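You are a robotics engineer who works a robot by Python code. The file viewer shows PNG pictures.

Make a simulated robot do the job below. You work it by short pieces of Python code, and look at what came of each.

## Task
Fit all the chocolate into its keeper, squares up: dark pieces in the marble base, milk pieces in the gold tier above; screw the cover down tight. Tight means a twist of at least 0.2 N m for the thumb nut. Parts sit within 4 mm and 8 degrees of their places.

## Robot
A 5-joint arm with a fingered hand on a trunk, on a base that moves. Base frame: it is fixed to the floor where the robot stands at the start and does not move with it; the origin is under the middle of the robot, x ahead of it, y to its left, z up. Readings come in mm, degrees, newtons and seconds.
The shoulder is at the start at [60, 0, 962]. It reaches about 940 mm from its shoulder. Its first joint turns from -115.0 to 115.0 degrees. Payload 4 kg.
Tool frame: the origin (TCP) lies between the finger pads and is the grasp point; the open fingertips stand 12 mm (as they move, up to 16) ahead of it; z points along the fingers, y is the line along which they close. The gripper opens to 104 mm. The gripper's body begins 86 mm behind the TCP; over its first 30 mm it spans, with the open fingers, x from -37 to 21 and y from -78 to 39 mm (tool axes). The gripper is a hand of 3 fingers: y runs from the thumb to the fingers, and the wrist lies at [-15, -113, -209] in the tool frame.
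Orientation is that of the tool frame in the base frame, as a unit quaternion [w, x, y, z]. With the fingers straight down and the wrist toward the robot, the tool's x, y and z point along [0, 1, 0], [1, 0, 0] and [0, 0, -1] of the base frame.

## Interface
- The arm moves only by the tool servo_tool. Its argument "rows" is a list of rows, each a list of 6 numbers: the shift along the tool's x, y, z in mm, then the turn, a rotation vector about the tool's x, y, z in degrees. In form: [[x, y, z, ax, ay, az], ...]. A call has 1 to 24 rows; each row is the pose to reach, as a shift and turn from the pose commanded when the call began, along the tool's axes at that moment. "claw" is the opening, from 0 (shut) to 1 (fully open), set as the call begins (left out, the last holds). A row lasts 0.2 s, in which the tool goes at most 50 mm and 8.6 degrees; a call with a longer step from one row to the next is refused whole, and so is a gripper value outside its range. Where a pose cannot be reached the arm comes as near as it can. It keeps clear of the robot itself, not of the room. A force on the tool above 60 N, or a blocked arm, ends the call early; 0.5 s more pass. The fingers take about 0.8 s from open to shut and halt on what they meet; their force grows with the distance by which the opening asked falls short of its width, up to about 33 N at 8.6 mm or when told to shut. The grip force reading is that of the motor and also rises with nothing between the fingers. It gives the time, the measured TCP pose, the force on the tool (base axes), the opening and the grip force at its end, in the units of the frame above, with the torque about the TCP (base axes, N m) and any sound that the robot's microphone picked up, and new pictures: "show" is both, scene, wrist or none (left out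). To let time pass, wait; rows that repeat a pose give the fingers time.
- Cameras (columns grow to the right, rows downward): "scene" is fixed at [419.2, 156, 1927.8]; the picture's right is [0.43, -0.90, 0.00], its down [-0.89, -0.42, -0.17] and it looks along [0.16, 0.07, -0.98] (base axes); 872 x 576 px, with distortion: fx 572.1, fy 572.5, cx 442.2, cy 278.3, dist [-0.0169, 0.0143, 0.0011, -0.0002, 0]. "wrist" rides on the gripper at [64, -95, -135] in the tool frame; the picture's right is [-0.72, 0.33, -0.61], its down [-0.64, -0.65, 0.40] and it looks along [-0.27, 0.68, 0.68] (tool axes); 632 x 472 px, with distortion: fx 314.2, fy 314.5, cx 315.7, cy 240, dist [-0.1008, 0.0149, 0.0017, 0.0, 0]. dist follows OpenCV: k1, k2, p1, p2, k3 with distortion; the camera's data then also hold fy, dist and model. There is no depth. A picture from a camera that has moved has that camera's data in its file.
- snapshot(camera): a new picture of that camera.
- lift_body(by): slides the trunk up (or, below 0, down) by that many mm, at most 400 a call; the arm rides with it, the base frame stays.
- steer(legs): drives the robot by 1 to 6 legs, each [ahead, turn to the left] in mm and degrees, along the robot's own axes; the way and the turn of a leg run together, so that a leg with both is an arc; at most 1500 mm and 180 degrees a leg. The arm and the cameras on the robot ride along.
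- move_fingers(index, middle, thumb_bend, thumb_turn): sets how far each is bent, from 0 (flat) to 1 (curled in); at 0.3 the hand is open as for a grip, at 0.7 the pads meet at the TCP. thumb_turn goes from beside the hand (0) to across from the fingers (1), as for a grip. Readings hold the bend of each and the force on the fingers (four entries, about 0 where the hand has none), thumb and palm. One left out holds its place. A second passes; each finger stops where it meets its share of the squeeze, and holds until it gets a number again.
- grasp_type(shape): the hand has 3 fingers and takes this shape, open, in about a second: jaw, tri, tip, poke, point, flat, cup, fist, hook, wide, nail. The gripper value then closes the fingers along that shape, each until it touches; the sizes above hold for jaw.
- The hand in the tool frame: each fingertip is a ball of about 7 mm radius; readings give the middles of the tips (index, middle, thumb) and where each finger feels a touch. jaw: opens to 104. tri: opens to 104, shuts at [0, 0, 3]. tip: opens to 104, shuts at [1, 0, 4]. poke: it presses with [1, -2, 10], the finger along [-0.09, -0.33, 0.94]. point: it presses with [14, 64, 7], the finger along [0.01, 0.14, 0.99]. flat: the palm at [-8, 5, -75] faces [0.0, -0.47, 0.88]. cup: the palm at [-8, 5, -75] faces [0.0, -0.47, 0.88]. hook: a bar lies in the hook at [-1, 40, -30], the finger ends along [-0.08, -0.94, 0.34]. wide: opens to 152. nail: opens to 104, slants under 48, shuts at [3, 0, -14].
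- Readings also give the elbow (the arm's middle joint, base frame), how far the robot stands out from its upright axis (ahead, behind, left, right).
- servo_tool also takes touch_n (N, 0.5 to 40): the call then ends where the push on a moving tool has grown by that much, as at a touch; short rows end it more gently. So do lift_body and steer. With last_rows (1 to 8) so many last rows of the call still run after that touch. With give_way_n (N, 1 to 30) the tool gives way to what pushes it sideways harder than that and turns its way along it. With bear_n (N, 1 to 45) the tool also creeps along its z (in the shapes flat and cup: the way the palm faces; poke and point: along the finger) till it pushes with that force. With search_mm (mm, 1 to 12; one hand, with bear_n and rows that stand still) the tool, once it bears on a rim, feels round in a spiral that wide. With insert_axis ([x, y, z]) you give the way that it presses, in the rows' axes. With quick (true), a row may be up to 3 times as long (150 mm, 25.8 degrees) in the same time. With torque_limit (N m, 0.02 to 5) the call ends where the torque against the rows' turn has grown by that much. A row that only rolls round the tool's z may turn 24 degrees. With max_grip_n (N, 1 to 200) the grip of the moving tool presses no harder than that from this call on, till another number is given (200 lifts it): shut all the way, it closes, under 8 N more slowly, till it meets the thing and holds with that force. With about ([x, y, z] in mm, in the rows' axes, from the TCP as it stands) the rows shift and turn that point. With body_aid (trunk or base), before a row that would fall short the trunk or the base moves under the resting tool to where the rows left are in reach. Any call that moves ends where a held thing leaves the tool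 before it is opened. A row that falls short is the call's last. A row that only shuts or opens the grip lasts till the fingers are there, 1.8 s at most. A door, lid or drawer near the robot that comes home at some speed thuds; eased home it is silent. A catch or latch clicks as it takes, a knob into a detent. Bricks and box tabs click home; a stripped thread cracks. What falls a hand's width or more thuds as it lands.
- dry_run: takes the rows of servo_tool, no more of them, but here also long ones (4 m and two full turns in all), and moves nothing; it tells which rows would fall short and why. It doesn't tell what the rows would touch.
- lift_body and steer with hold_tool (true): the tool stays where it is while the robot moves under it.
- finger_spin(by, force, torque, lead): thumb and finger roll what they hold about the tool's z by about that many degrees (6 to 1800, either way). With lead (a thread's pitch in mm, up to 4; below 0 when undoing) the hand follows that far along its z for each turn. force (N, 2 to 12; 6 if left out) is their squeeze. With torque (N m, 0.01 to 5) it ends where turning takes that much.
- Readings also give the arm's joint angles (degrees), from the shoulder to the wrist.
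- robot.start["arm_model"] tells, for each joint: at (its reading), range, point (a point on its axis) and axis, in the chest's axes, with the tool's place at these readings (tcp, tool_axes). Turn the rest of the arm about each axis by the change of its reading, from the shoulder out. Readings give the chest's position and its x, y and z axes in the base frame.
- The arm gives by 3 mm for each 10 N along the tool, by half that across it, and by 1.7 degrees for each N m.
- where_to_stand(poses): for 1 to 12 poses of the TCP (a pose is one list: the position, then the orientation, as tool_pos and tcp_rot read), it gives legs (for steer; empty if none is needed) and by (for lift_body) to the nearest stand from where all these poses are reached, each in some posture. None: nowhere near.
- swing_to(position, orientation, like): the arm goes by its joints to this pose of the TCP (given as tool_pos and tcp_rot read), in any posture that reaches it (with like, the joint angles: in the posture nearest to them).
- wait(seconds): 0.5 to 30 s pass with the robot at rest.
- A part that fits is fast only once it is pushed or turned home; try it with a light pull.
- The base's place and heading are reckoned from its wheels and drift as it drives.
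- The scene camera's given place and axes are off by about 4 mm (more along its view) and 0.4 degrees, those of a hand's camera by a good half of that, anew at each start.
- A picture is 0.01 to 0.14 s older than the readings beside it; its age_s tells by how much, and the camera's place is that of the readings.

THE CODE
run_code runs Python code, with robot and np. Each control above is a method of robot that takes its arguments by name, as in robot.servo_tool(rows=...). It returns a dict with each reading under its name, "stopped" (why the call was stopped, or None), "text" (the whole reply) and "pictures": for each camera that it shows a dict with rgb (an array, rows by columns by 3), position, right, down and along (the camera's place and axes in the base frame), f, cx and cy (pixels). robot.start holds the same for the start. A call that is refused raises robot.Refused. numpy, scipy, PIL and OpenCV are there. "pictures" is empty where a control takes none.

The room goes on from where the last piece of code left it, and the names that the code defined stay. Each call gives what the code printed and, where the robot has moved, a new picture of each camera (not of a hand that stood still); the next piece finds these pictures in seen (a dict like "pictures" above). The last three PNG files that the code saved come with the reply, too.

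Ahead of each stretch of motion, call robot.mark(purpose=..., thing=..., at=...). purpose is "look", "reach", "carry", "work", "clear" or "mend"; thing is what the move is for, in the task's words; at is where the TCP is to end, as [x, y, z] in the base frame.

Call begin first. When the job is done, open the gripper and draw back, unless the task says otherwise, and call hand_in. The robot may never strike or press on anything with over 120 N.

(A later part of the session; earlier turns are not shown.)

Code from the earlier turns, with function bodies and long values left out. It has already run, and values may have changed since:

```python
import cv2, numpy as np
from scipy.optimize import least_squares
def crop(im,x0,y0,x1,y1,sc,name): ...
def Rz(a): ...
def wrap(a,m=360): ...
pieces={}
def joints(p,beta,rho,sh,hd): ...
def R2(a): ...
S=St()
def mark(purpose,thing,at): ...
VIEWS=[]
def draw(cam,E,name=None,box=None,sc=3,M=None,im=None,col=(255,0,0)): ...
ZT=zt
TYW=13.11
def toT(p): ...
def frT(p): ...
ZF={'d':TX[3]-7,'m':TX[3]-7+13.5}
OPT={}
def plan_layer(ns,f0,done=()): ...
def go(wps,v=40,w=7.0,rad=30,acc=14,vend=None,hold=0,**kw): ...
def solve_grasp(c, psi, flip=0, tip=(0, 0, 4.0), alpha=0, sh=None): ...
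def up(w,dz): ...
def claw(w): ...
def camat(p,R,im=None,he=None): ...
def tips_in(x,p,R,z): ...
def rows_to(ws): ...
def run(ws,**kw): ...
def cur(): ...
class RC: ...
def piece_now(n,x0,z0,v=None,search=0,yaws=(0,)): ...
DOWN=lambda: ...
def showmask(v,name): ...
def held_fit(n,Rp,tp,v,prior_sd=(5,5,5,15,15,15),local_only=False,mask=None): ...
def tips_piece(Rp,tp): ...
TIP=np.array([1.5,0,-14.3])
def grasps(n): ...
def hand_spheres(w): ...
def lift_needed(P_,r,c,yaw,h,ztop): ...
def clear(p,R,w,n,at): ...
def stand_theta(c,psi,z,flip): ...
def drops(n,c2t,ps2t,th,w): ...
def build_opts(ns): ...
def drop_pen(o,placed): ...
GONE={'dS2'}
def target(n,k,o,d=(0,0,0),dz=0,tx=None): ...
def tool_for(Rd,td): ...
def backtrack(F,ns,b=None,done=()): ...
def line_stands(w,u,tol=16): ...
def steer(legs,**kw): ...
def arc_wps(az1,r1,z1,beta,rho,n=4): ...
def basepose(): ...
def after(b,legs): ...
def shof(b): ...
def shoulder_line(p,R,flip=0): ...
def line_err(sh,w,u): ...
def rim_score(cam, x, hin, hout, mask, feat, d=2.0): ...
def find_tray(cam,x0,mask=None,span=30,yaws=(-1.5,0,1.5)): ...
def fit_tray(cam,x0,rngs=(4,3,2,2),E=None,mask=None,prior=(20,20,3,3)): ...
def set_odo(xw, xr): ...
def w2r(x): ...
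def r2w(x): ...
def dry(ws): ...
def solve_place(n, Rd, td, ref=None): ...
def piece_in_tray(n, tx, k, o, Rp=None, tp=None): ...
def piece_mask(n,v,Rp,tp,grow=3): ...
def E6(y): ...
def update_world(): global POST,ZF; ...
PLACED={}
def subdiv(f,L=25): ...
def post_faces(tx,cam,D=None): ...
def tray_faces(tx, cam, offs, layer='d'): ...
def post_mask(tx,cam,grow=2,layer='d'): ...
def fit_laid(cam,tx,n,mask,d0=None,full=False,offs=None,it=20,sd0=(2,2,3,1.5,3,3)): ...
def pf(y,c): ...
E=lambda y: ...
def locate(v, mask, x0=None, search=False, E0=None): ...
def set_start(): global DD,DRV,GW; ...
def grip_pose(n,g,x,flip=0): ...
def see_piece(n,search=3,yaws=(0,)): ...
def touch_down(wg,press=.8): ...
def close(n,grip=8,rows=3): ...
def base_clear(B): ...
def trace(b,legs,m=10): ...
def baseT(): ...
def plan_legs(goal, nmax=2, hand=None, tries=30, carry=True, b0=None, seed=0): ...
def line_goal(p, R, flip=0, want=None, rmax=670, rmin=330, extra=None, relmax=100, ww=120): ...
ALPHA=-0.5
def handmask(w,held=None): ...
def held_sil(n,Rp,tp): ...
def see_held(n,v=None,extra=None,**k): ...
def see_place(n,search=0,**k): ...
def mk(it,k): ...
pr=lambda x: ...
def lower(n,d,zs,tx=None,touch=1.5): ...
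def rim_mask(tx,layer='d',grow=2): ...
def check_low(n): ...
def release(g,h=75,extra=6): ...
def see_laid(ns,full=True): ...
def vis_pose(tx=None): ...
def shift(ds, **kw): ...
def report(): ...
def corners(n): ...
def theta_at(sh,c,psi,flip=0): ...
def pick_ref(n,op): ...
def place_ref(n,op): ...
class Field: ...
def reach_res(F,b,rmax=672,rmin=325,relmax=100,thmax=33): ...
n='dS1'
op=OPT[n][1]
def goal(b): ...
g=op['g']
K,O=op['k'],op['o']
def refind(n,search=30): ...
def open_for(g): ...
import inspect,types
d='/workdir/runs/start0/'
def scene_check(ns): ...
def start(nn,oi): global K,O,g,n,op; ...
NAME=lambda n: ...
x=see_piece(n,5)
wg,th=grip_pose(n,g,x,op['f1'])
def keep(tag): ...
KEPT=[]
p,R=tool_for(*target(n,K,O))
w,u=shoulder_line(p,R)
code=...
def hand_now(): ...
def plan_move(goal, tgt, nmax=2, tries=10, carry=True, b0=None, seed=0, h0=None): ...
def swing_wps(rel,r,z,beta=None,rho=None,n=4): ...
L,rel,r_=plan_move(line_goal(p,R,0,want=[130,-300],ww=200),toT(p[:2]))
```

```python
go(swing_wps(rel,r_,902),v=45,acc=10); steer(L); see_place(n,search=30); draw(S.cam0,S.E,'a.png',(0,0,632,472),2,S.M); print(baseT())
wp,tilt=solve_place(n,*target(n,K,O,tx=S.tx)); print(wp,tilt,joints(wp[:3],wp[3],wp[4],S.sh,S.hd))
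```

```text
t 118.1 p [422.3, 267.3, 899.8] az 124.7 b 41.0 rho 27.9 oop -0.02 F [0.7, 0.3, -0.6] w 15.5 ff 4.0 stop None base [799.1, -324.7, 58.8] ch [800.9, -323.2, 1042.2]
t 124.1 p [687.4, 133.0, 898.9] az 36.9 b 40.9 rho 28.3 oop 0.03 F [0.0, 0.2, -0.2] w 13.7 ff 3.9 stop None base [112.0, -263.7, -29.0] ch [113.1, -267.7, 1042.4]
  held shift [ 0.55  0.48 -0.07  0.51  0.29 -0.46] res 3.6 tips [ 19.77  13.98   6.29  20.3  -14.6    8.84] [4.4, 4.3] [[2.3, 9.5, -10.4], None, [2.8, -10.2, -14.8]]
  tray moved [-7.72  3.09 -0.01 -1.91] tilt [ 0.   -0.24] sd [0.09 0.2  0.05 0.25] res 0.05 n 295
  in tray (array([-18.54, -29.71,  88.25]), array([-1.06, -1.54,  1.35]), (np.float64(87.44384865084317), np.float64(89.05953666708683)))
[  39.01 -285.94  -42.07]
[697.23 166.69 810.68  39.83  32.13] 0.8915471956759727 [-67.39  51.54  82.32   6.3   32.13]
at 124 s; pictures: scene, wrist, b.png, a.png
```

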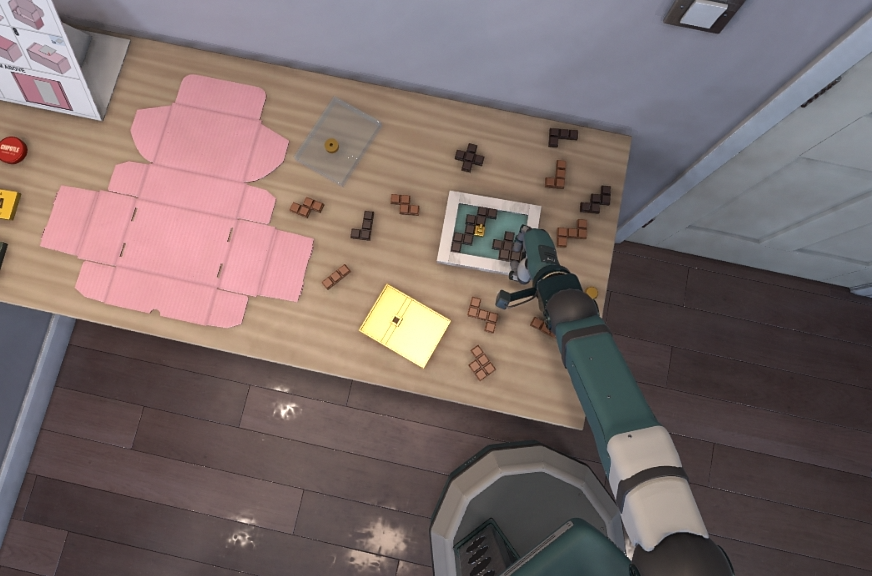

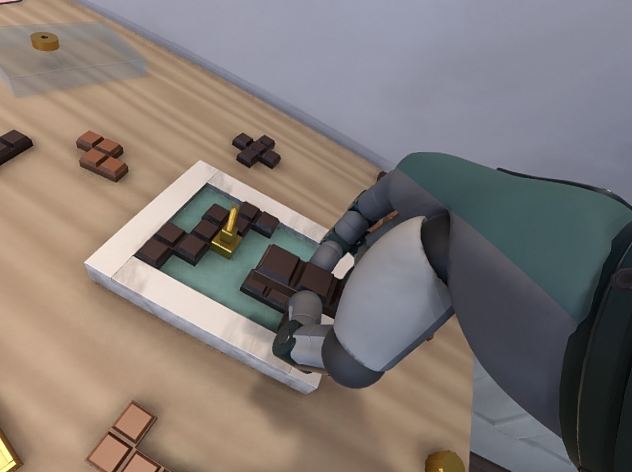

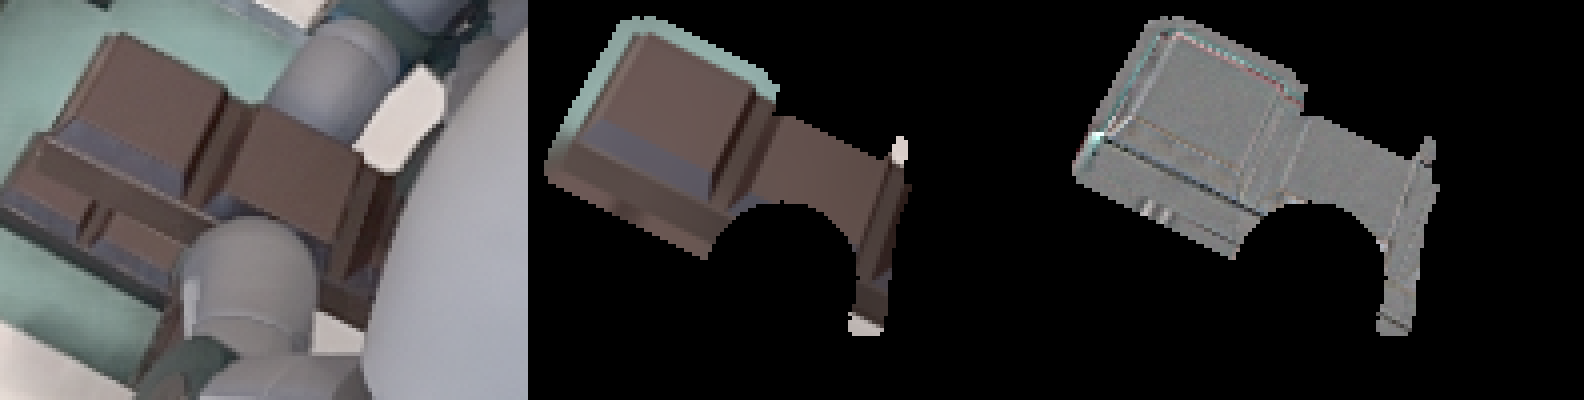

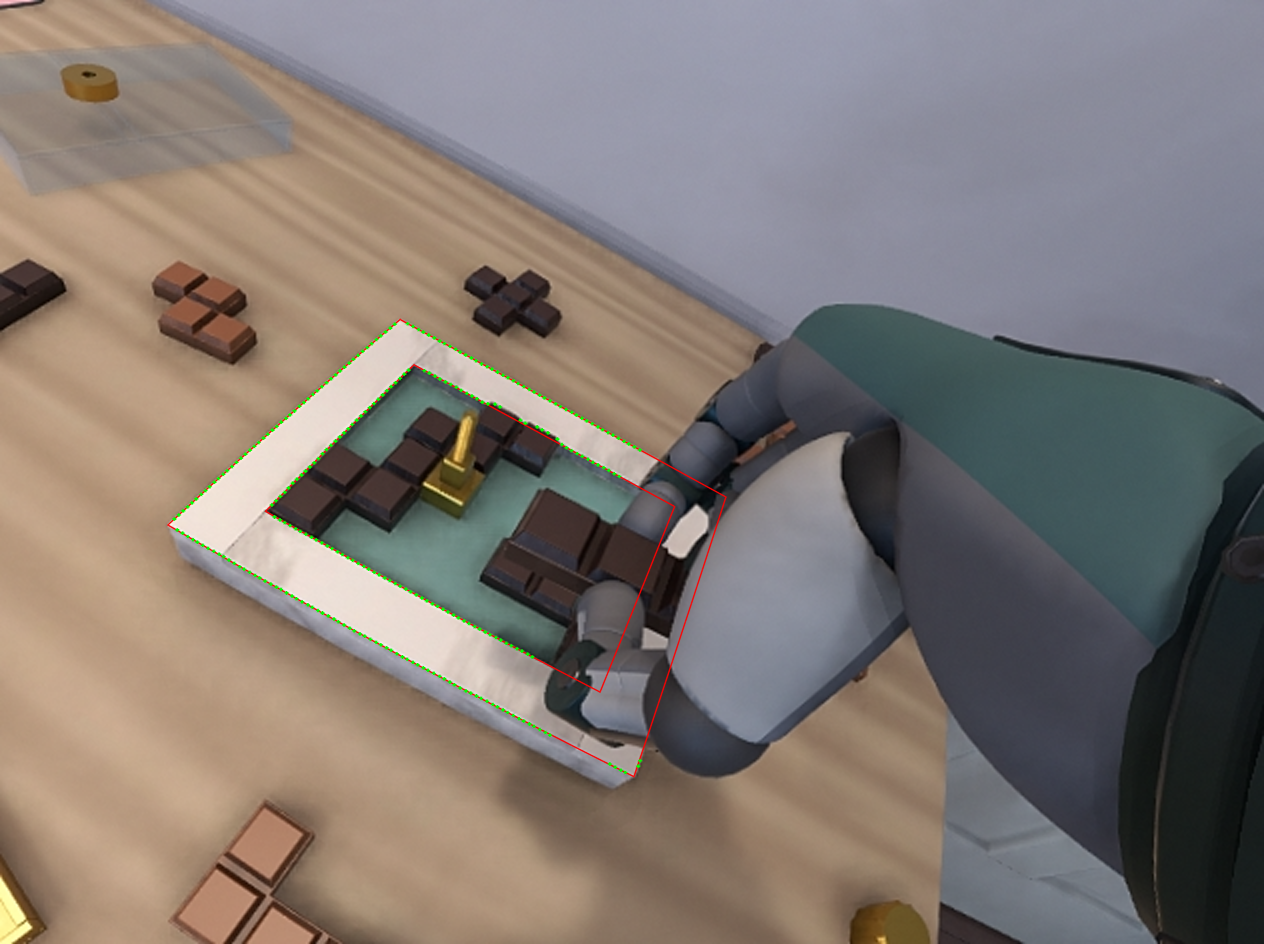

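```python
for m_ in ['dS2','dS1']:
    a=fit_laid(S.c2,S.tx,m_,S.m); b=fit_laid(S.c2,S.tx,m_,S.m,d0=a[0],full=True); print(m_,a[0][:3],b[0])
wp,tilt=solve_place(n,*target(n,K,O,d=(-.15,.5,-.2),tx=S.tx))
go([up(wp,55),up(wp,18)],v=30,rad=30,acc=9); see_place(n,local_only=True); crop(S.v.im,180,190,420,420,5,'a.png'); print(corners(n))
a=fit_laid(S.c2,S.tx,'dF',S.m); print(a)
```

```text
dS2 [-0.08 -0.05 -0.97] [-0.99 -0.54 -0.87  1.52  0.14 -0.04]
dS1 [0.99 1.43 0.03] [ 1.41  1.52 -0.39 -0.45 -0.31 -0.42]
t 125.5 p [697.0, 166.6, 830.6] az 38.5 b 39.8 rho 32.5 oop -0.05 F [-0.1, -0.1, -0.2] w 13.7 ff 3.9 stop None base [112.0, -263.7, -29.0] ch [112.7, -267.4, 1042.4]
  held shift [-0.07  0.15  0.17 -0.21  0.11 -0.03] res 3.6 tips [ 19.74  13.83   6.43  20.29 -14.75   9.08] [4.5, 4.3] [[1.6, 8.9, -11.4], None, [1.3, -10.1, -14.0]]
  tray moved [ 0.34 -1.25 -0.12  1.45] tilt [-0.06 -0.18] sd [0.03 0.06 0.03 0.05] res 0.09 n 327
  in tray (array([-0.03,  1.17, 18.27]), array([ 1.11,  0.22, -0.28]), (np.float64(17.664821251322337), np.float64(18.884919859920956)))
[[-49.42  10.74  18.89]
 [-49.71 -48.31  17.74]
 [-30.65 -48.4   17.66]
 [-30.36  10.64  18.81]]
(array([ 0.01,  0.68, -0.19,  0.  ,  0.  ,  0.  ]), array([0.36, 0.13, 0.72, 1.5 , 3.  , 3.  ]), np.float64(3.810625079180733))
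at 126 s; pictures: scene, wrist, b.png, a.png
```

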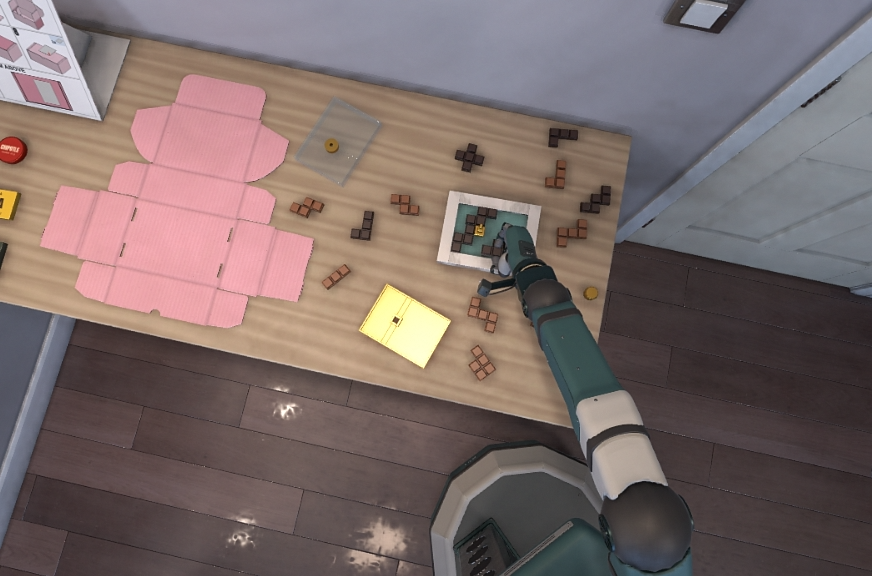

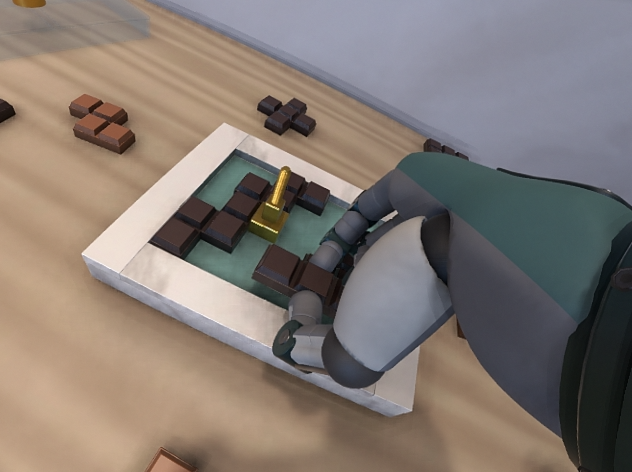

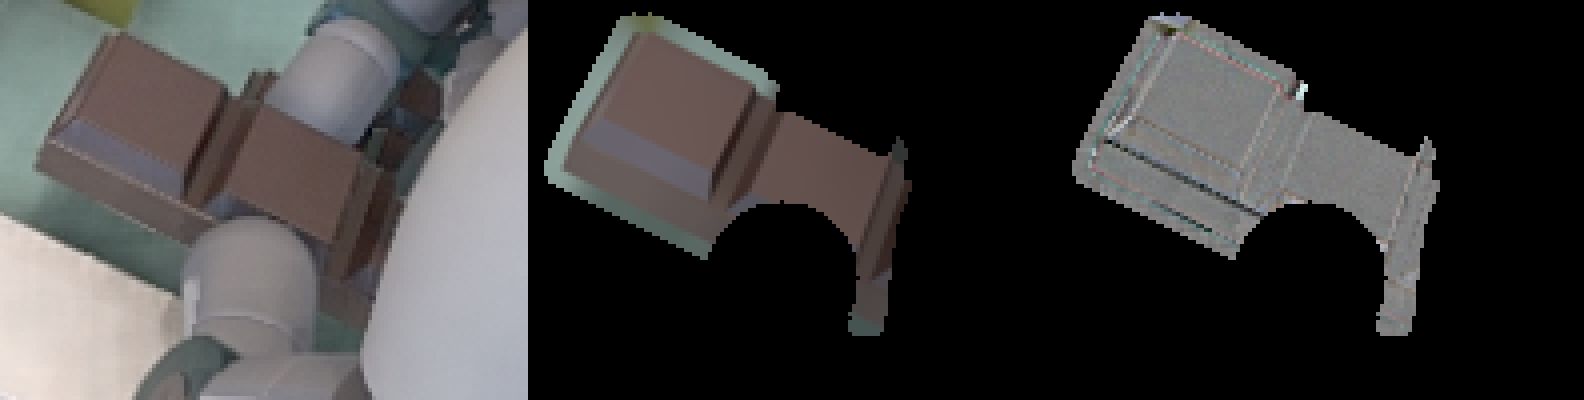

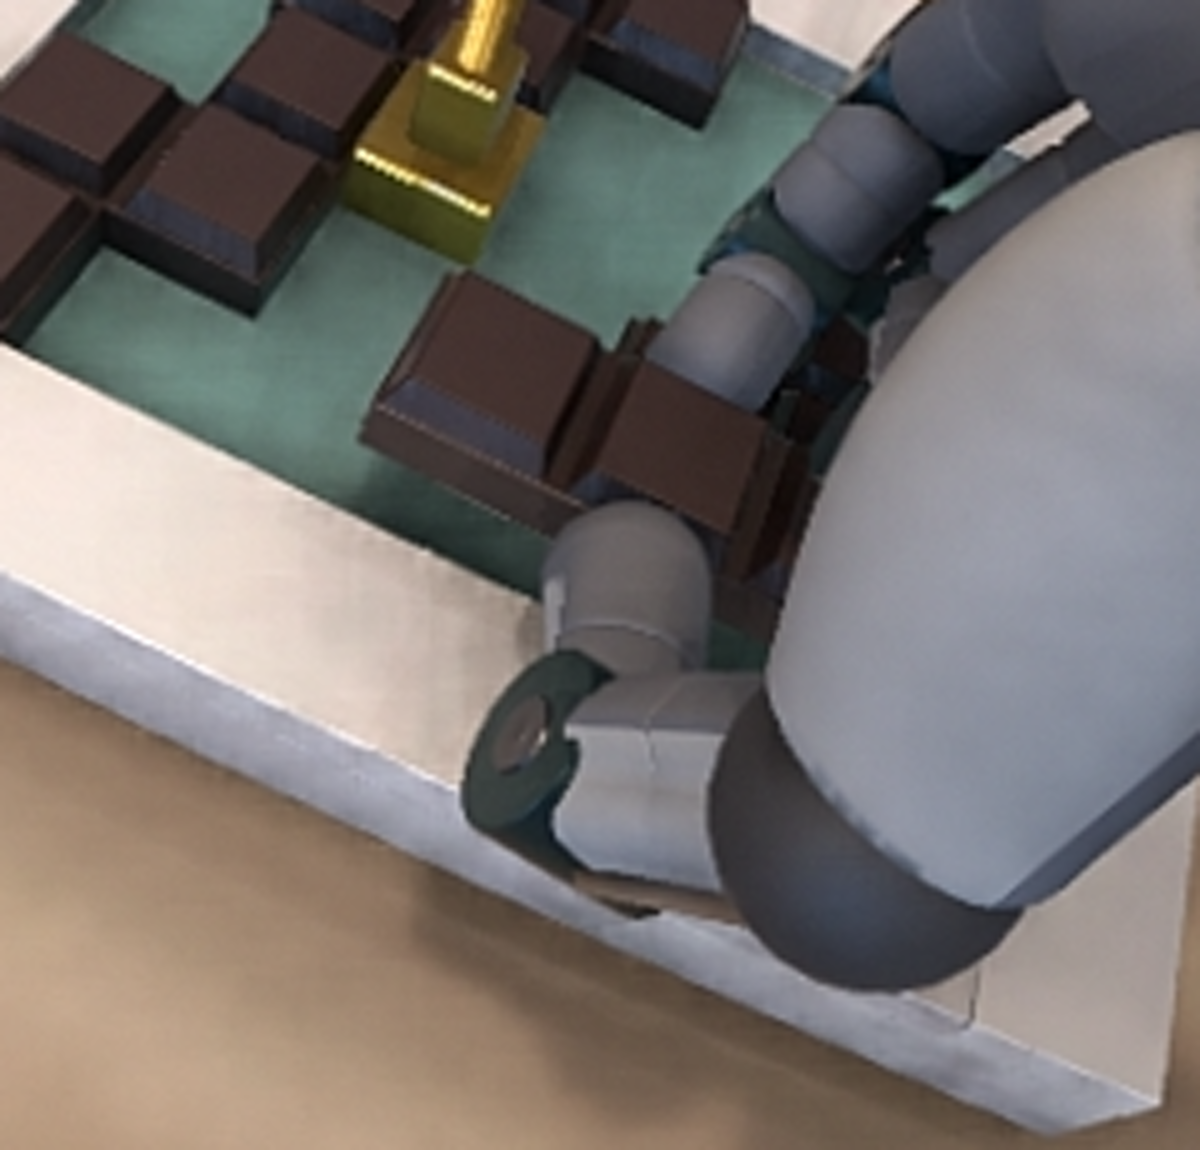

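```python
shift([(-.1,-.8,-1.5),(-.1,-.8,-3),(-.1,-.8,-4),(-.1,-.8,-5),(-.1,-.8,-5.7),(-.1,-.8,-6.4),(-.1,-.8,-7.1)],touch_n=.8); see_place(n,local_only=True); report(); print(corners(n),S.r['touch']); crop(S.v.im,180,190,420,420,5,'a.png')
```

```text
shifted [-0.9, -0.1, 1.3] [6.1, 4.7] stopped in row 6: the force on t 127.1
  held shift [ 0.02 -0.1  -0.02 -0.7   0.52 -0.29] res 3.5 tips [ 19.78  13.91   6.21  20.28 -14.63   9.26] [6.1, 4.7] [[1.2, 10.0, -9.2], None, [2.4, -10.3, -13.2]]
  tray moved [0.82 0.51 0.01 0.41] tilt [ 0.04 -0.09] sd [0.03 0.05 0.03 0.04] res 0.08 n 332
  in tray (array([ 0.03,  0.8 , 12.99]), array([ 1.68, -0.65, -0.28]), (np.float64(12.016859473308159), np.float64(13.96164522927279)))
  cmd [-0.1 -0.8 -7.1] got [ 0.07 -0.44 -5.31] err radial/left/up [0.29 0.26 1.79] dj [ 0.1  0.6  0.  -0.7 -0.1]
[[-49.36  10.37  13.75]
 [-49.64 -48.67  12.02]
 [-30.58 -48.76  12.23]
 [-30.3   10.27  13.96]] [[1.2, 10.0, -9.2], None, [2.4, -10.3, -13.2]]
at 127 s; pictures: scene, wrist, b.png, a.png
```

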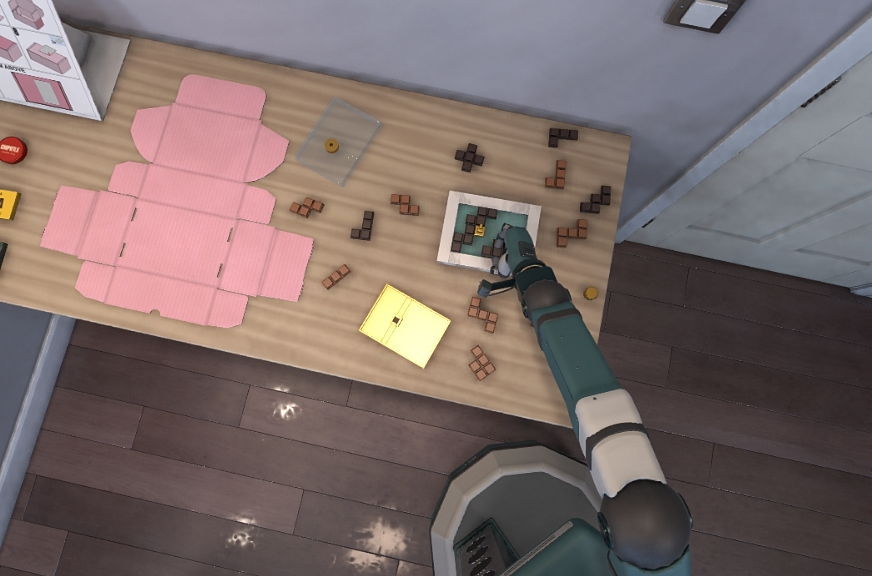

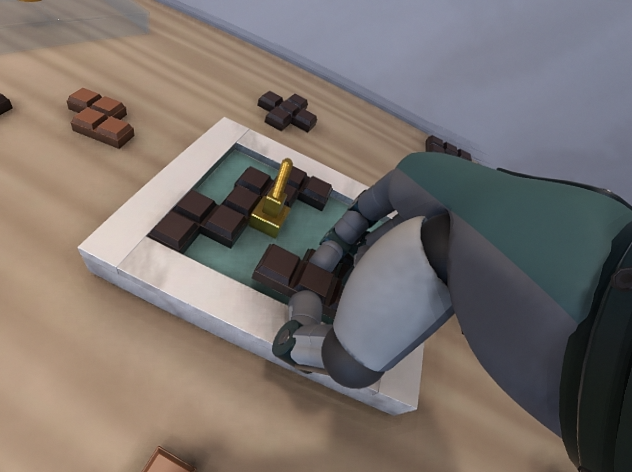

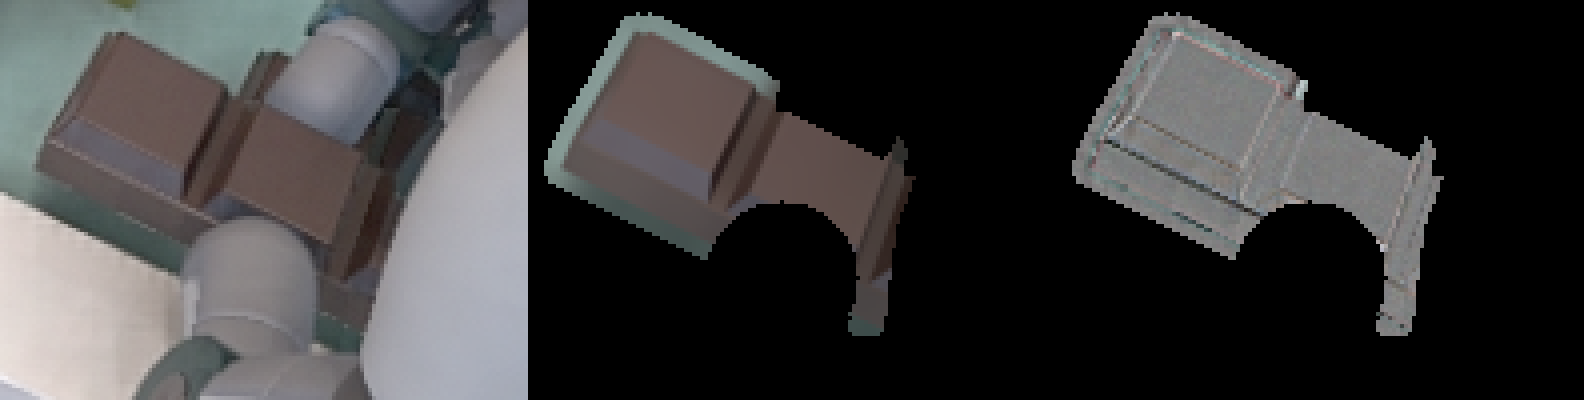

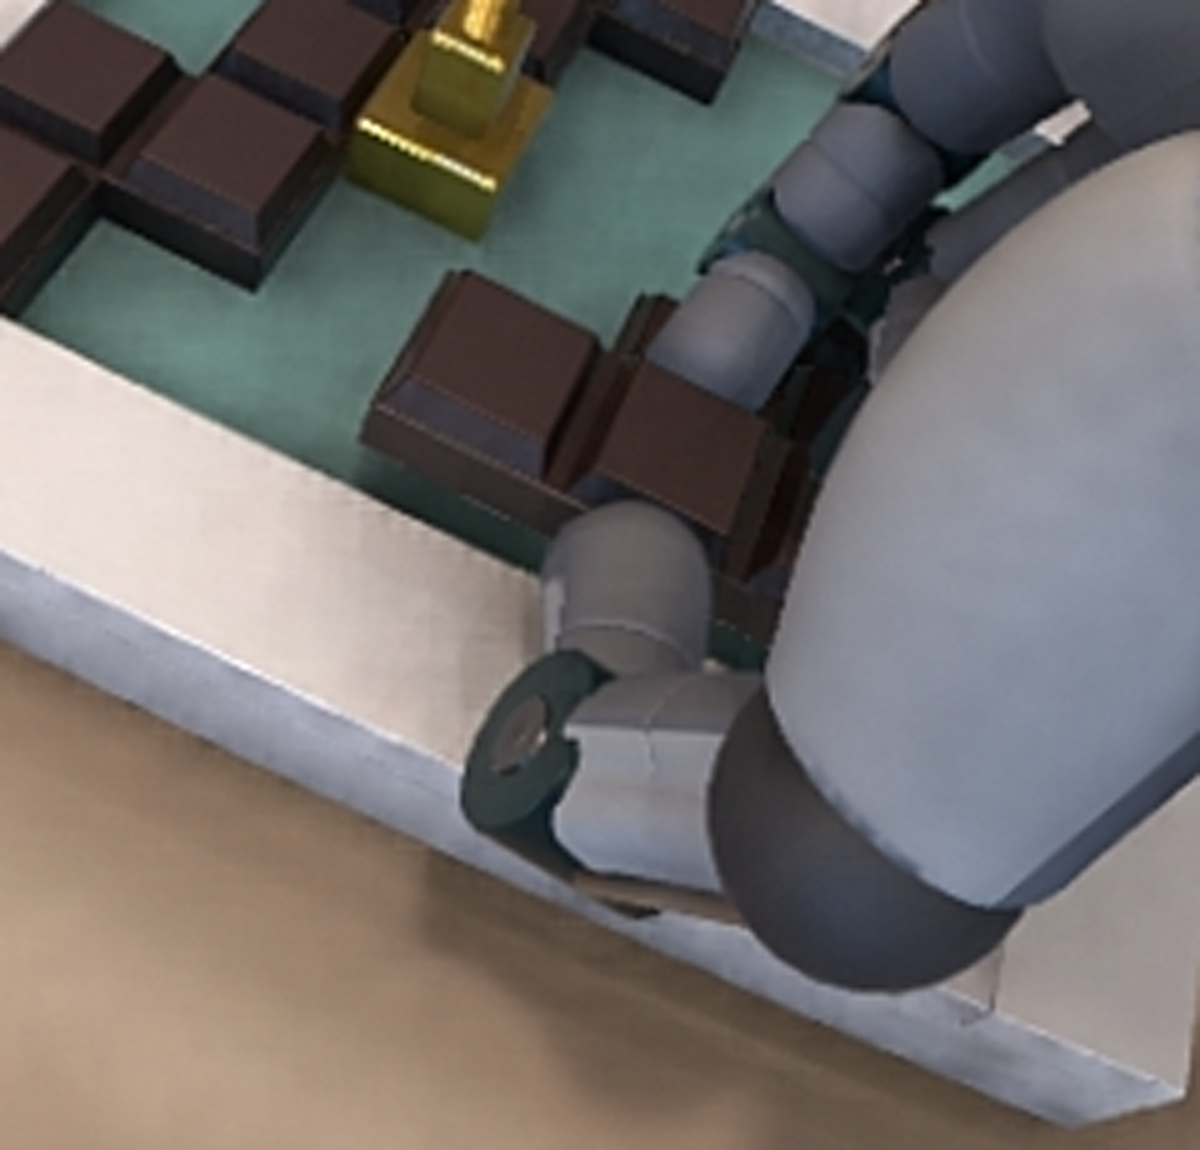

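```python
shift([(-.15,-.3,.8)])
mark('clear',NAME(n),up(cur(),75))
def drop(wd,h=75):
    w0=cur(); run([w0,w0,up(w0,1),up(w0,6),up(w0,20),up(w0,h*.56),up(w0,h*.86),up(w0,h)],claw=claw(wd))
drop(21); PLACED[n]=(K,O,np.zeros(3)); GONE.add(n); see_laid(['dF','dI'])
```

```text
shifted [-0.1, -0.3, 0.7] [4.6, 4.6]  t 127.5
t 129.9 p [697.0, 166.6, 901.5] az 38.5 b 39.9 rho 32.5 oop -0.04 F [0.4, 0.4, 0.1] w 21.2 ff 0.0 stop None base [112.0, -263.7, -29.0] ch [112.6, -267.5, 1042.4]
  tray moved [-1.66  1.08  0.02 -1.13] tilt [-0.04 -0.2 ] sd [0.04 0.06 0.03 0.09] res 0.08 n 294
  dF flat [ 0.39  0.47 -0.28] 4.26 free [-0.14  0.54 -0.04  1.14  0.11  0.31] 4.19 sd [0.03 0.02 0.06]
  dI flat [ 0.03  0.23 -1.43] 4.11 free [-0.98  0.25 -1.8   2.05  0.62 -0.09] 4.10 sd [0.03 0.01 0.09]
at 130 s; pictures: scene, wrist, b.png, a.png
```

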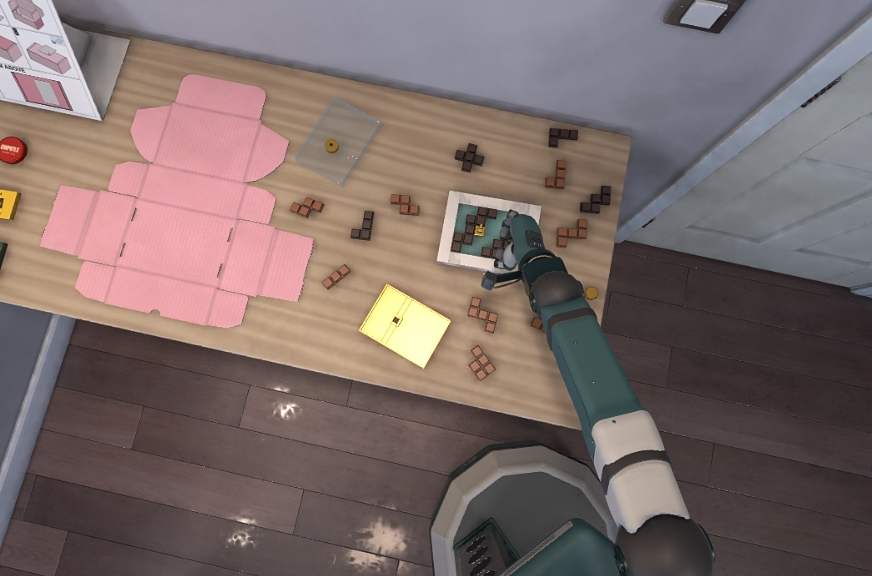

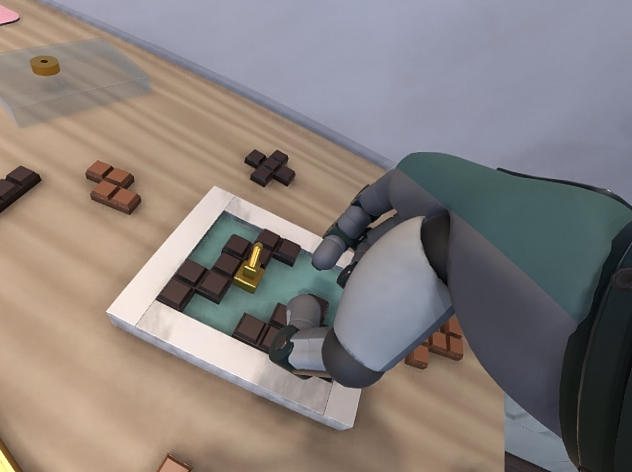

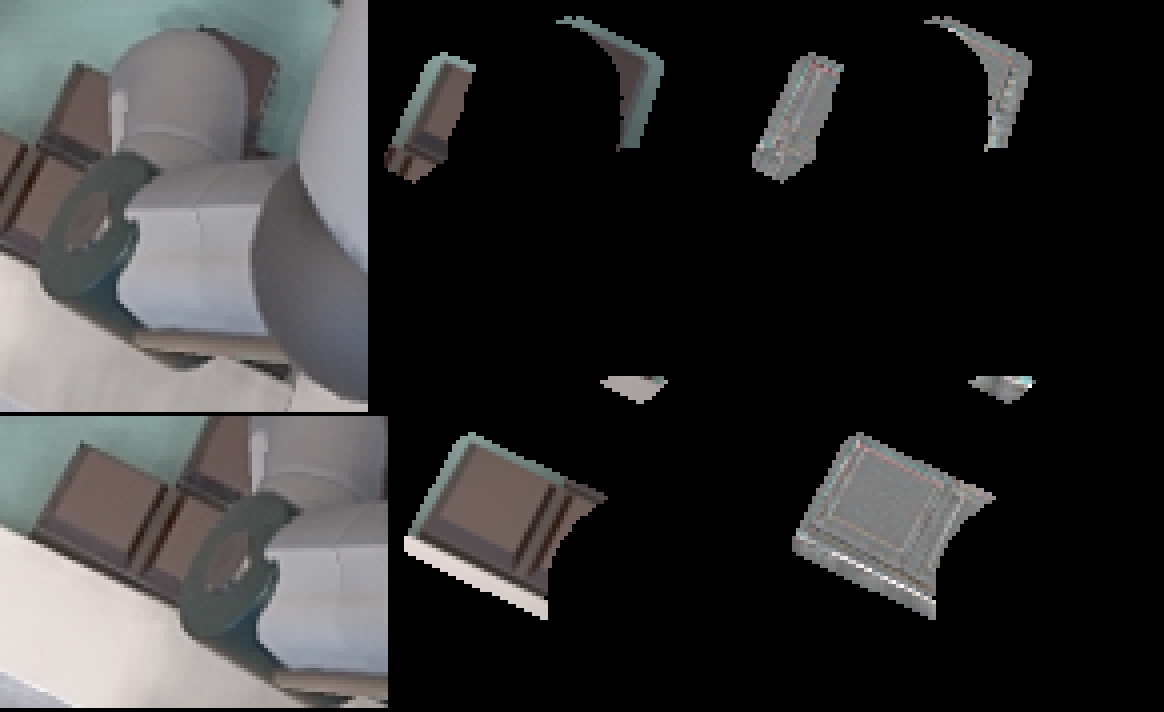

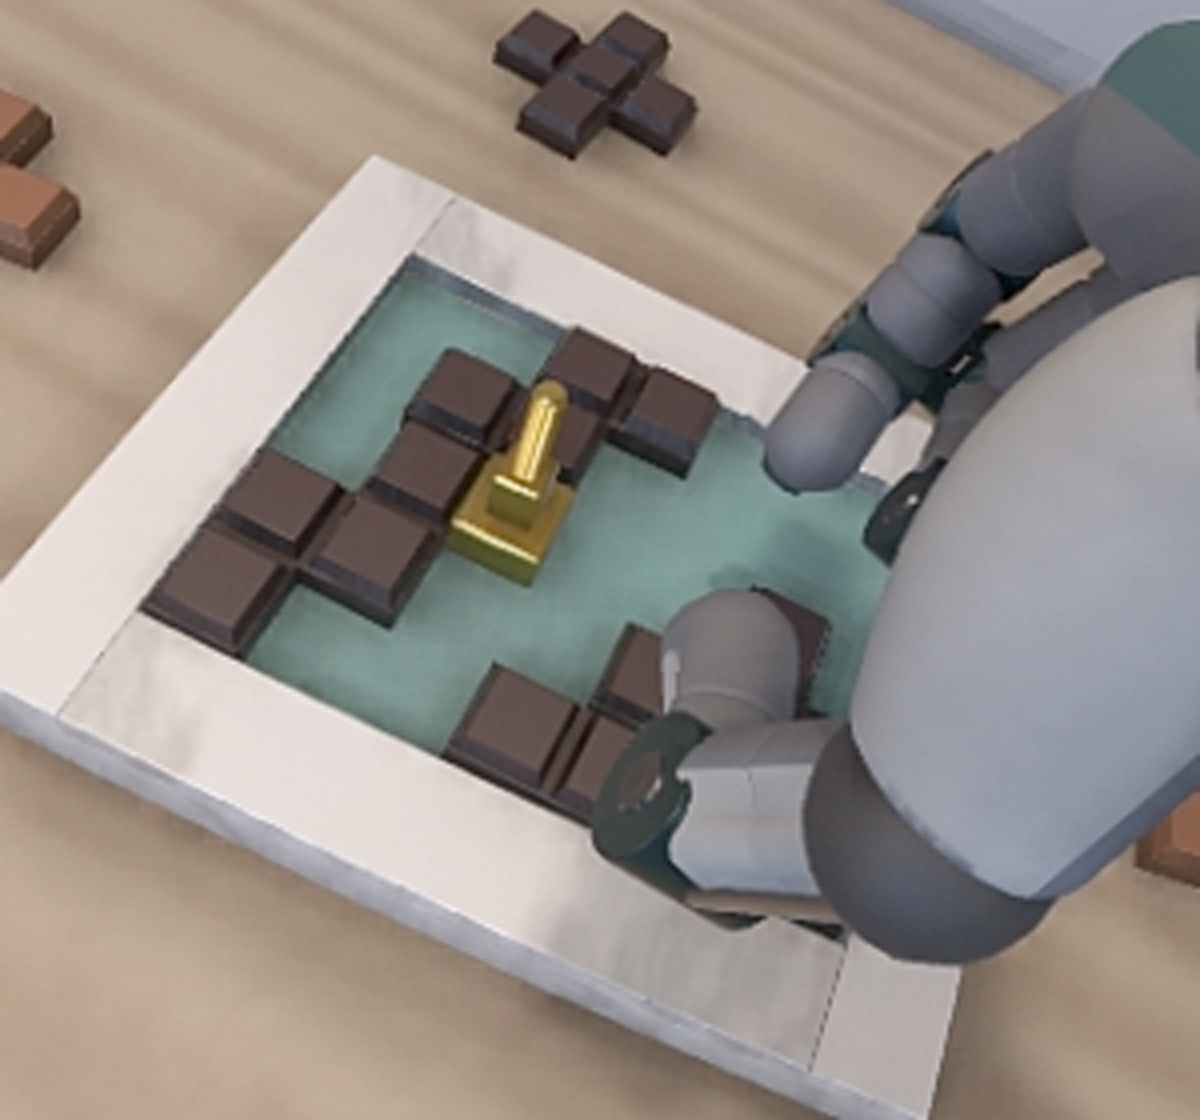

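```python
rest=['dW','dX','dL1','dL2']; done=['dS2','dF','dS1','dI']
f0=set_start(); build_opts(rest); F=plan_layer(rest,f0,done); pl=backtrack(F,rest,None,done)
for m_ in rest:
    for i,o in enumerate(OPT[m_]): print(m_,i,o['g'],o['f1'],o['f2'],o['c2t'],o['ps2'],{k:round(float(v),1) for k,v in o['dr'].items() if v>0})
```

```text
dW 2 [(1.9, 69, 21, 7, 0, 0), (2.0, 90, 39, 3, 0, 0)]
dX 4 [(0.1, 45, 32, 0, 0, 0), (4.2, -135, 32, 0, 0, 1), (4.3, 45, 32, 0, 0, 0), (6.8, -135, 32, 0, 0, 1)]
dL1 1 [(6.1, 0, 19, 14, 0, 0)]
dL2 1 [(5.2, 0, 19, 14, 1, 0)]
cost 23.151674
from [  84.08 -327.35]
dW opt 1 corner ps2 69 c2 [-30.  20.] w 22 off 7 flip 0 0 th -4 pick [ 690. -670.] r 407 place [ 480. -520.] r 495 clear 5.2 drop 11.6
dX opt 0 corner ps2 45 c2 [ 20. -20.] w 33 off 0 flip 0 0 th 9 pick [ 480. -520.] r 624 place [ 480. -520.] r 476 clear 16.3 drop 11.6
dL1 opt 0 face ps2 0 c2 [ 40. -41.] w 19 off 14 flip 0 0 th -29 pick [ 690. -640.] r 496 place [150. 380.] r 610 clear 14.8 drop 11.6
dL2 opt 0 face ps2 0 c2 [40. 41.] w 19 off 14 flip 1 0 th -11 pick [150. 380.] r 667 place [ 60. 230.] r 625 clear 2.2 drop 11.6
dW 0 {'c': array([-21.,  10.]), 'dir': 90, 'w': 39.0, 'off': np.float64(3.0), 'kind': 'face'} 0 0 [-21.  10.] 90.0 {'dF': 11.6, 'dS2': 11.6}
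dW 1 {'c': array([-30.,  20.]), 'dir': np.float64(69.44395478041653), 'w': np.float64(21.67601498127012), 'off': np.float64(7.022468831767834), 'kind': 'corner'} 0 0 [-30.  20.] 69.44395478041653 {'rim': 2.3, 'dI': 11.6, 'dS2': 11.6}
dX 0 {'c': array([0., 0.]), 'dir': np.float64(45.0), 'w': np.float64(32.754833995939045), 'off': np.float64(0.0), 'kind': 'corner'} 0 0 [ 20. -20.] 45.0 {'rim': 3.0, 'dF': 11.6, 'dL1': 8.2, 'dS1': 11.6}
dX 1 {'c': array([0., 0.]), 'dir': np.float64(-45.0), 'w': np.float64(32.754833995939045), 'off': np.float64(0.0), 'kind': 'corner'} 0 0 [ 20. -20.] 45.0 {'rim': 3.0, 'dF': 11.6, 'dL1': 8.2, 'dS1': 11.6}
dX 2 {'c': array([0., 0.]), 'dir': np.float64(45.0), 'w': np.float64(32.754833995939045), 'off': np.float64(0.0), 'kind': 'corner'} 0 1 [ 20. -20.] -135.0 {'rim': 3.8, 'dF': 11.6, 'dL1': 7.3, 'dS1': 11.6}
dX 3 {'c': array([0., 0.]), 'dir': np.float64(-45.0), 'w': np.float64(32.754833995939045), 'off': np.float64(0.0), 'kind': 'corner'} 0 1 [ 20. -20.] -135.0 {'rim': 3.8, 'dF': 11.6, 'dL1': 7.3, 'dS1': 11.6}
dL1 0 {'c': array([-19.,   0.]), 'dir': 90, 'w': 19.0, 'off': np.float64(14.0), 'kind': 'face'} 0 0 [ 40. -41.] 0.0 {'rim': 6.9, 'dF': 9.4, 'dX': 11.6}
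dL2 0 {'c': array([-40.,  19.]), 'dir': 180, 'w': 19.0, 'off': np.float64(14.0), 'kind': 'face'} 1 0 [40. 41.] 0.0 {'rim': 6.9, 'dS1': 11.6, 'dS2': 9.4}
at 130 s; pictures: none, as the robot has not moved
```

```python
start('dW',1)
FW1,FW2=Field(*pick_ref('dW',op)),Field(*place_ref('dW',op)); FX1,FX2=Field(*pick_ref('dX',OPT['dX'][0])),Field(*place_ref('dX',OPT['dX'][0]))
for y in (-480,-520,-560,-600,-640):
    xs=np.arange(200,760,2.); e=[FX1(np.array([x_,y]))[0]-FX2(np.array([x_,y]))[0] for x_ in xs]; k=np.argmin(np.abs(e)); sh=np.array([xs[k],y]); print(sh,round(e[k],2),np.round(FX1(sh),1),np.round(FX2(sh),1),np.round(FW2(sh),1), 'slope',(e[min(k+5,len(e)-1)]-e[k-5])/20)
for sh in ([690,-670],[690,-600],[720,-600],[750,-600],[650,-670],[720,-670],[750,-560]): print(sh,np.round(FW1(np.array(sh,float)),1))
```

```text
dW {'c': array([-30.,  20.]), 'dir': np.float64(69.44395478041653), 'w': np.float64(21.67601498127012), 'off': np.float64(7.022468831767834), 'kind': 'corner'} 0 [0 0]
[ 474. -480.] -0.01 [  7.4 594.3  51.8] [  7.4 444.1  56.8] [ -5.8 459.8  64.2] slope -0.01603302470888792
[ 464. -520.] 0.0 [  8.4 631.5  53. ] [  8.4 482.5  58. ] [ -5.2 500.5  64.7] slope -0.014617148900013177
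[ 456. -560.] 0.01 [  9.4 667.8  54.3] [  9.3 520.2  59.3] [ -4.6 540.4  65.8] slope -0.013427957295058236
[ 450. -600.] 0.01 [ 10.4 703.2  55.5] [ 10.4 557.1  60.5] [ -3.9 579.6  66.5] slope -0.012417071755813325
[ 446. -640.] 0.01 [ 11.4 737.8  56.8] [ 11.4 593.2  61.8] [ -3.2 618.1  67.3] slope -0.011548180708357591
[690, -670] [ -4.4 406.3  69.6]
[690, -600] [ -6.6 340.2  67.2]
[720, -600] [ -4.1 330.4  70.3]
[750, -600] [ -1.4 321.7  73.5]
[650, -670] [ -7.4 420.   65.9]
[720, -670] [ -2.2 397.2  72.7]
[750, -560] [ -2.6 283.2  72.6]
at 130 s; pictures: none, as the robot has not moved
```

```python
code='''
def plan_chain(nlegs,goal,b0=None,tries=20,seed=0,show=True):
    # nlegs: legs per drive; goal(list of end poses) -> residuals
    b0=baseT() if b0 is None else np.array(b0,float); rs=np.random.RandomState(seed); N=sum(nlegs); ends=np.cumsum(nlegs)*10-1
    def res(x):
        L=x.reshape(-1,2)*[100,20]; B=trace(b0,L)
        return np.r_[goal(B[ends]),np.minimum(base_clear(B)-4,0)/2,np.sqrt(np.hypot(L[:,0],20)/600),np.sqrt(np.hypot(L[:,1],5)/120)]
    o=min([least_squares(res,rs.randn(2*N)*np.tile([4,2],N),max_nfev=70) for i in range(tries)],key=lambda o:o.cost); L=o.x.reshape(-1,2)*[100,20]; B=trace(b0,L)
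    if show: print('  cost %.1f'%(2*o.cost+.5*N),L.round().tolist(),'ends',B[ends].round().tolist(),'sh',[shof(b).round().tolist() for b in B[ends]],'goal',np.round(goal(B[ends]),1).tolist(),'clear %.0f'%base_clear(B).min())
    return L,B[ends],2*o.cost+.5*N
'''
open(d+'lib21.py','w').write(code); exec(code)
def goal(bs):
    a,b=bs; sa,sb=shof(a),shof(b)
    return np.r_[reach_res(FW1,a,rmin=345),reach_res(FW2,b),reach_res(FX1,b,rmax=660),(FW1(sa)[0]-FW2(sb)[0])*3,(FX1(sb)[0]-FX2(sb)[0])]
for nl in ([1,1],[2,1]): L,E_,c=plan_chain(nl,goal,tries=10); print([np.round(F_(shof(b)),0) for F_,b in ((FW1,E_[0]),(FW2,E_[1]),(FX1,E_[1]))])
```

```text
cost 398.4 [[832.0, 6.0], [-1198.0, -9.0]] ends [[497.0, -667.0, -37.0], [281.0, -496.0, -39.0]] sh [[544.0, -703.0], [327.0, -534.0]] goal [0.0, 0.0, 0.0, 0.0, 0.0, 0.0, 0.0, 0.0, 0.0, 0.0, 18.3, 0.0, 0.0, 0.0, 0.0, -2.2, 1.6] clear -5
[array([-13., 494.,  59.]), array([-13., 576.,  56.]), array([  3., 733.,  46.])]
  cost 6.7 [[665.0, -7.0], [284.0, 194.0], [813.0, 68.0]] ends [[614.0, -777.0, 34.0], [516.0, -580.0, 154.0]] sh [[664.0, -744.0], [462.0, -555.0]] goal [0.0, 0.0, 0.0, 0.0, 0.0, 0.0, 0.0, 0.0, 0.0, 0.0, 0.0, 0.0, 0.0, 0.0, 0.0, -0.0, -0.1] clear 4
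[array([ -4., 485.,  70.]), array([ -4., 533.,  66.]), array([  9., 660.,  54.])]
at 130 s; pictures: none, as the robot has not moved
```

```python
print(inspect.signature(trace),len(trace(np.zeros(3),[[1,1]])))
code=code.replace("ends=np.cumsum(nlegs)*10-1","ends=np.cumsum(nlegs)*len(trace(b0,[[1,1]]))-1"); open(d+'lib21.py','w').write(code); exec(code)
for nl in ([1,1],[2,1],[1,2]): L,E_,c=plan_chain(nl,goal,tries=12); print([np.round(F_(shof(b)),0) for F_,b in ((FW1,E_[0]),(FW2,E_[1]),(FX1,E_[1]))])
```

```text
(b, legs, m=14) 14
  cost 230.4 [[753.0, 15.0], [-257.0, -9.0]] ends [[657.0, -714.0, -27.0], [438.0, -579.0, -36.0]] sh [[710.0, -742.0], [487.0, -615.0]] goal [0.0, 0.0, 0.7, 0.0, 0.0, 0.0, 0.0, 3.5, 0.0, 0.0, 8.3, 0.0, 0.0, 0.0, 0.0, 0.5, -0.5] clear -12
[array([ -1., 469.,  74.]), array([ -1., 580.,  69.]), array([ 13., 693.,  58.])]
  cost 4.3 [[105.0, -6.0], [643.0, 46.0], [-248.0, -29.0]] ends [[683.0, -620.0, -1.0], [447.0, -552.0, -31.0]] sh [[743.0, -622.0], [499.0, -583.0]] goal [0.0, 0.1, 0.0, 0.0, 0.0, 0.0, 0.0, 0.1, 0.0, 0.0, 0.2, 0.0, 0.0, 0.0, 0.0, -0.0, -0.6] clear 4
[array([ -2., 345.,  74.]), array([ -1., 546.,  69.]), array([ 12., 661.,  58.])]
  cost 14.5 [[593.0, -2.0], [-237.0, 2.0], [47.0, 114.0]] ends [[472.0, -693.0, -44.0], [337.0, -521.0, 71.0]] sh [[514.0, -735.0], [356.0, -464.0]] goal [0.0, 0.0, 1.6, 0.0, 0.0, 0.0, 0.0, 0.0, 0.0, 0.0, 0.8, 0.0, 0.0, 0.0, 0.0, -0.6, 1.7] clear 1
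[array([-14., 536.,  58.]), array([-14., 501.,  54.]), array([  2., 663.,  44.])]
at 130 s; pictures: none, as the robot has not moved
```

```python
code='''
def hand_for(b,c,psi,flip,z=900):
    # the arm's pose (bearing from the heading, radius, beta, rho) for a grip at c when the base stands at b (table's frame)
    sh=frT(shof(b)); w,th=solve_grasp(c,psi,flip,tip=TIP,alpha=ALPHA,sh=np.r_[sh,0]); dd=w[:2]-sh
    return wrap(np.degrees(np.arctan2(dd[1],dd[0]))-b[2]-TYW),np.linalg.norm(dd),w[3],w[4]
def hand_way(L,rel,r):
    B=np.vstack([baseT(),trace(baseT(),L)]); H=np.array([shof(b)+R2(b[2]+rel)@[r,0] for b in B]); print('  hand way',H[::max(1,len(H)//5)].round().tolist(),'max x %.0f'%H[:,0].max(),'base clear %.0f'%base_clear(B).min()); return H
def drive_to_pick(L,z=900,rel=None,r=None):
    b=trace(baseT(),L)[-1]; c,psi,fl=pick_ref(n,op); rel_,r_,be,ro=hand_for(b,c,psi,fl); rel=rel_ if rel is None else rel; r=r_ if r is None else r
    assert hand_way(L,rel,r)[:,0].max()<965
    mark('reach',NAME(n),np.r_[w2r(c[:2]),ZT-6]); go(swing_wps(rel,r,z,be,ro),v=45,acc=14,claw=open_for(g)); steer(L)
'''
open(d+'lib22.py','w').write(code); exec(code)
L,E_,c=plan_chain([2,1],goal,tries=12); drive_to_pick(L[:2]); x=refind(n); wg,th=grip_pose(n,g,x,op['f1']); print(wg,th,joints(wg[:3],wg[3],wg[4],S.sh,S.hd))
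```

```text
cost 4.3 [[105.0, -6.0], [643.0, 46.0], [-248.0, -29.0]] ends [[683.0, -620.0, -1.0], [447.0, -552.0, -31.0]] sh [[743.0, -622.0], [499.0, -583.0]] goal [0.0, 0.1, 0.0, 0.0, 0.0, 0.0, 0.0, 0.1, 0.0, 0.0, 0.2, 0.0, 0.0, 0.0, 0.0, -0.0, -0.6] clear 4
  hand way [[461.0, -65.0], [496.0, -105.0], [530.0, -146.0], [576.0, -188.0], [685.0, -209.0], [796.0, -199.0]] max x 859 base clear 4
t 132.1 p [473.8, 43.6, 900.5] az 46.1 b 37.7 rho -2.6 oop 0.04 F [-0.8, 0.2, -0.3] w 44.9 ff 0.0 stop None base [112.0, -263.7, -29.0] ch [112.6, -267.5, 1042.4]
t 136.8 p [883.3, 25.5, 898.3] az 87.5 b 37.6 rho -2.3 oop -0.22 F [-0.1, 0.0, -0.8] w 44.9 ff 0.1 stop None base [817.9, -448.9, 12.5] ch [817.2, -446.4, 1042.6]
  found dW [ 7.15 -4.16 -0.07 -0.43] res 3.8
  base [ 679.74 -615.7    -0.77]
[893.21  21.64 792.    37.54  -3.12] -1.9007995465779766 [-73.9   27.97 133.44 -18.95  -3.12]
at 137 s; pictures: scene, wrist, b.png
```

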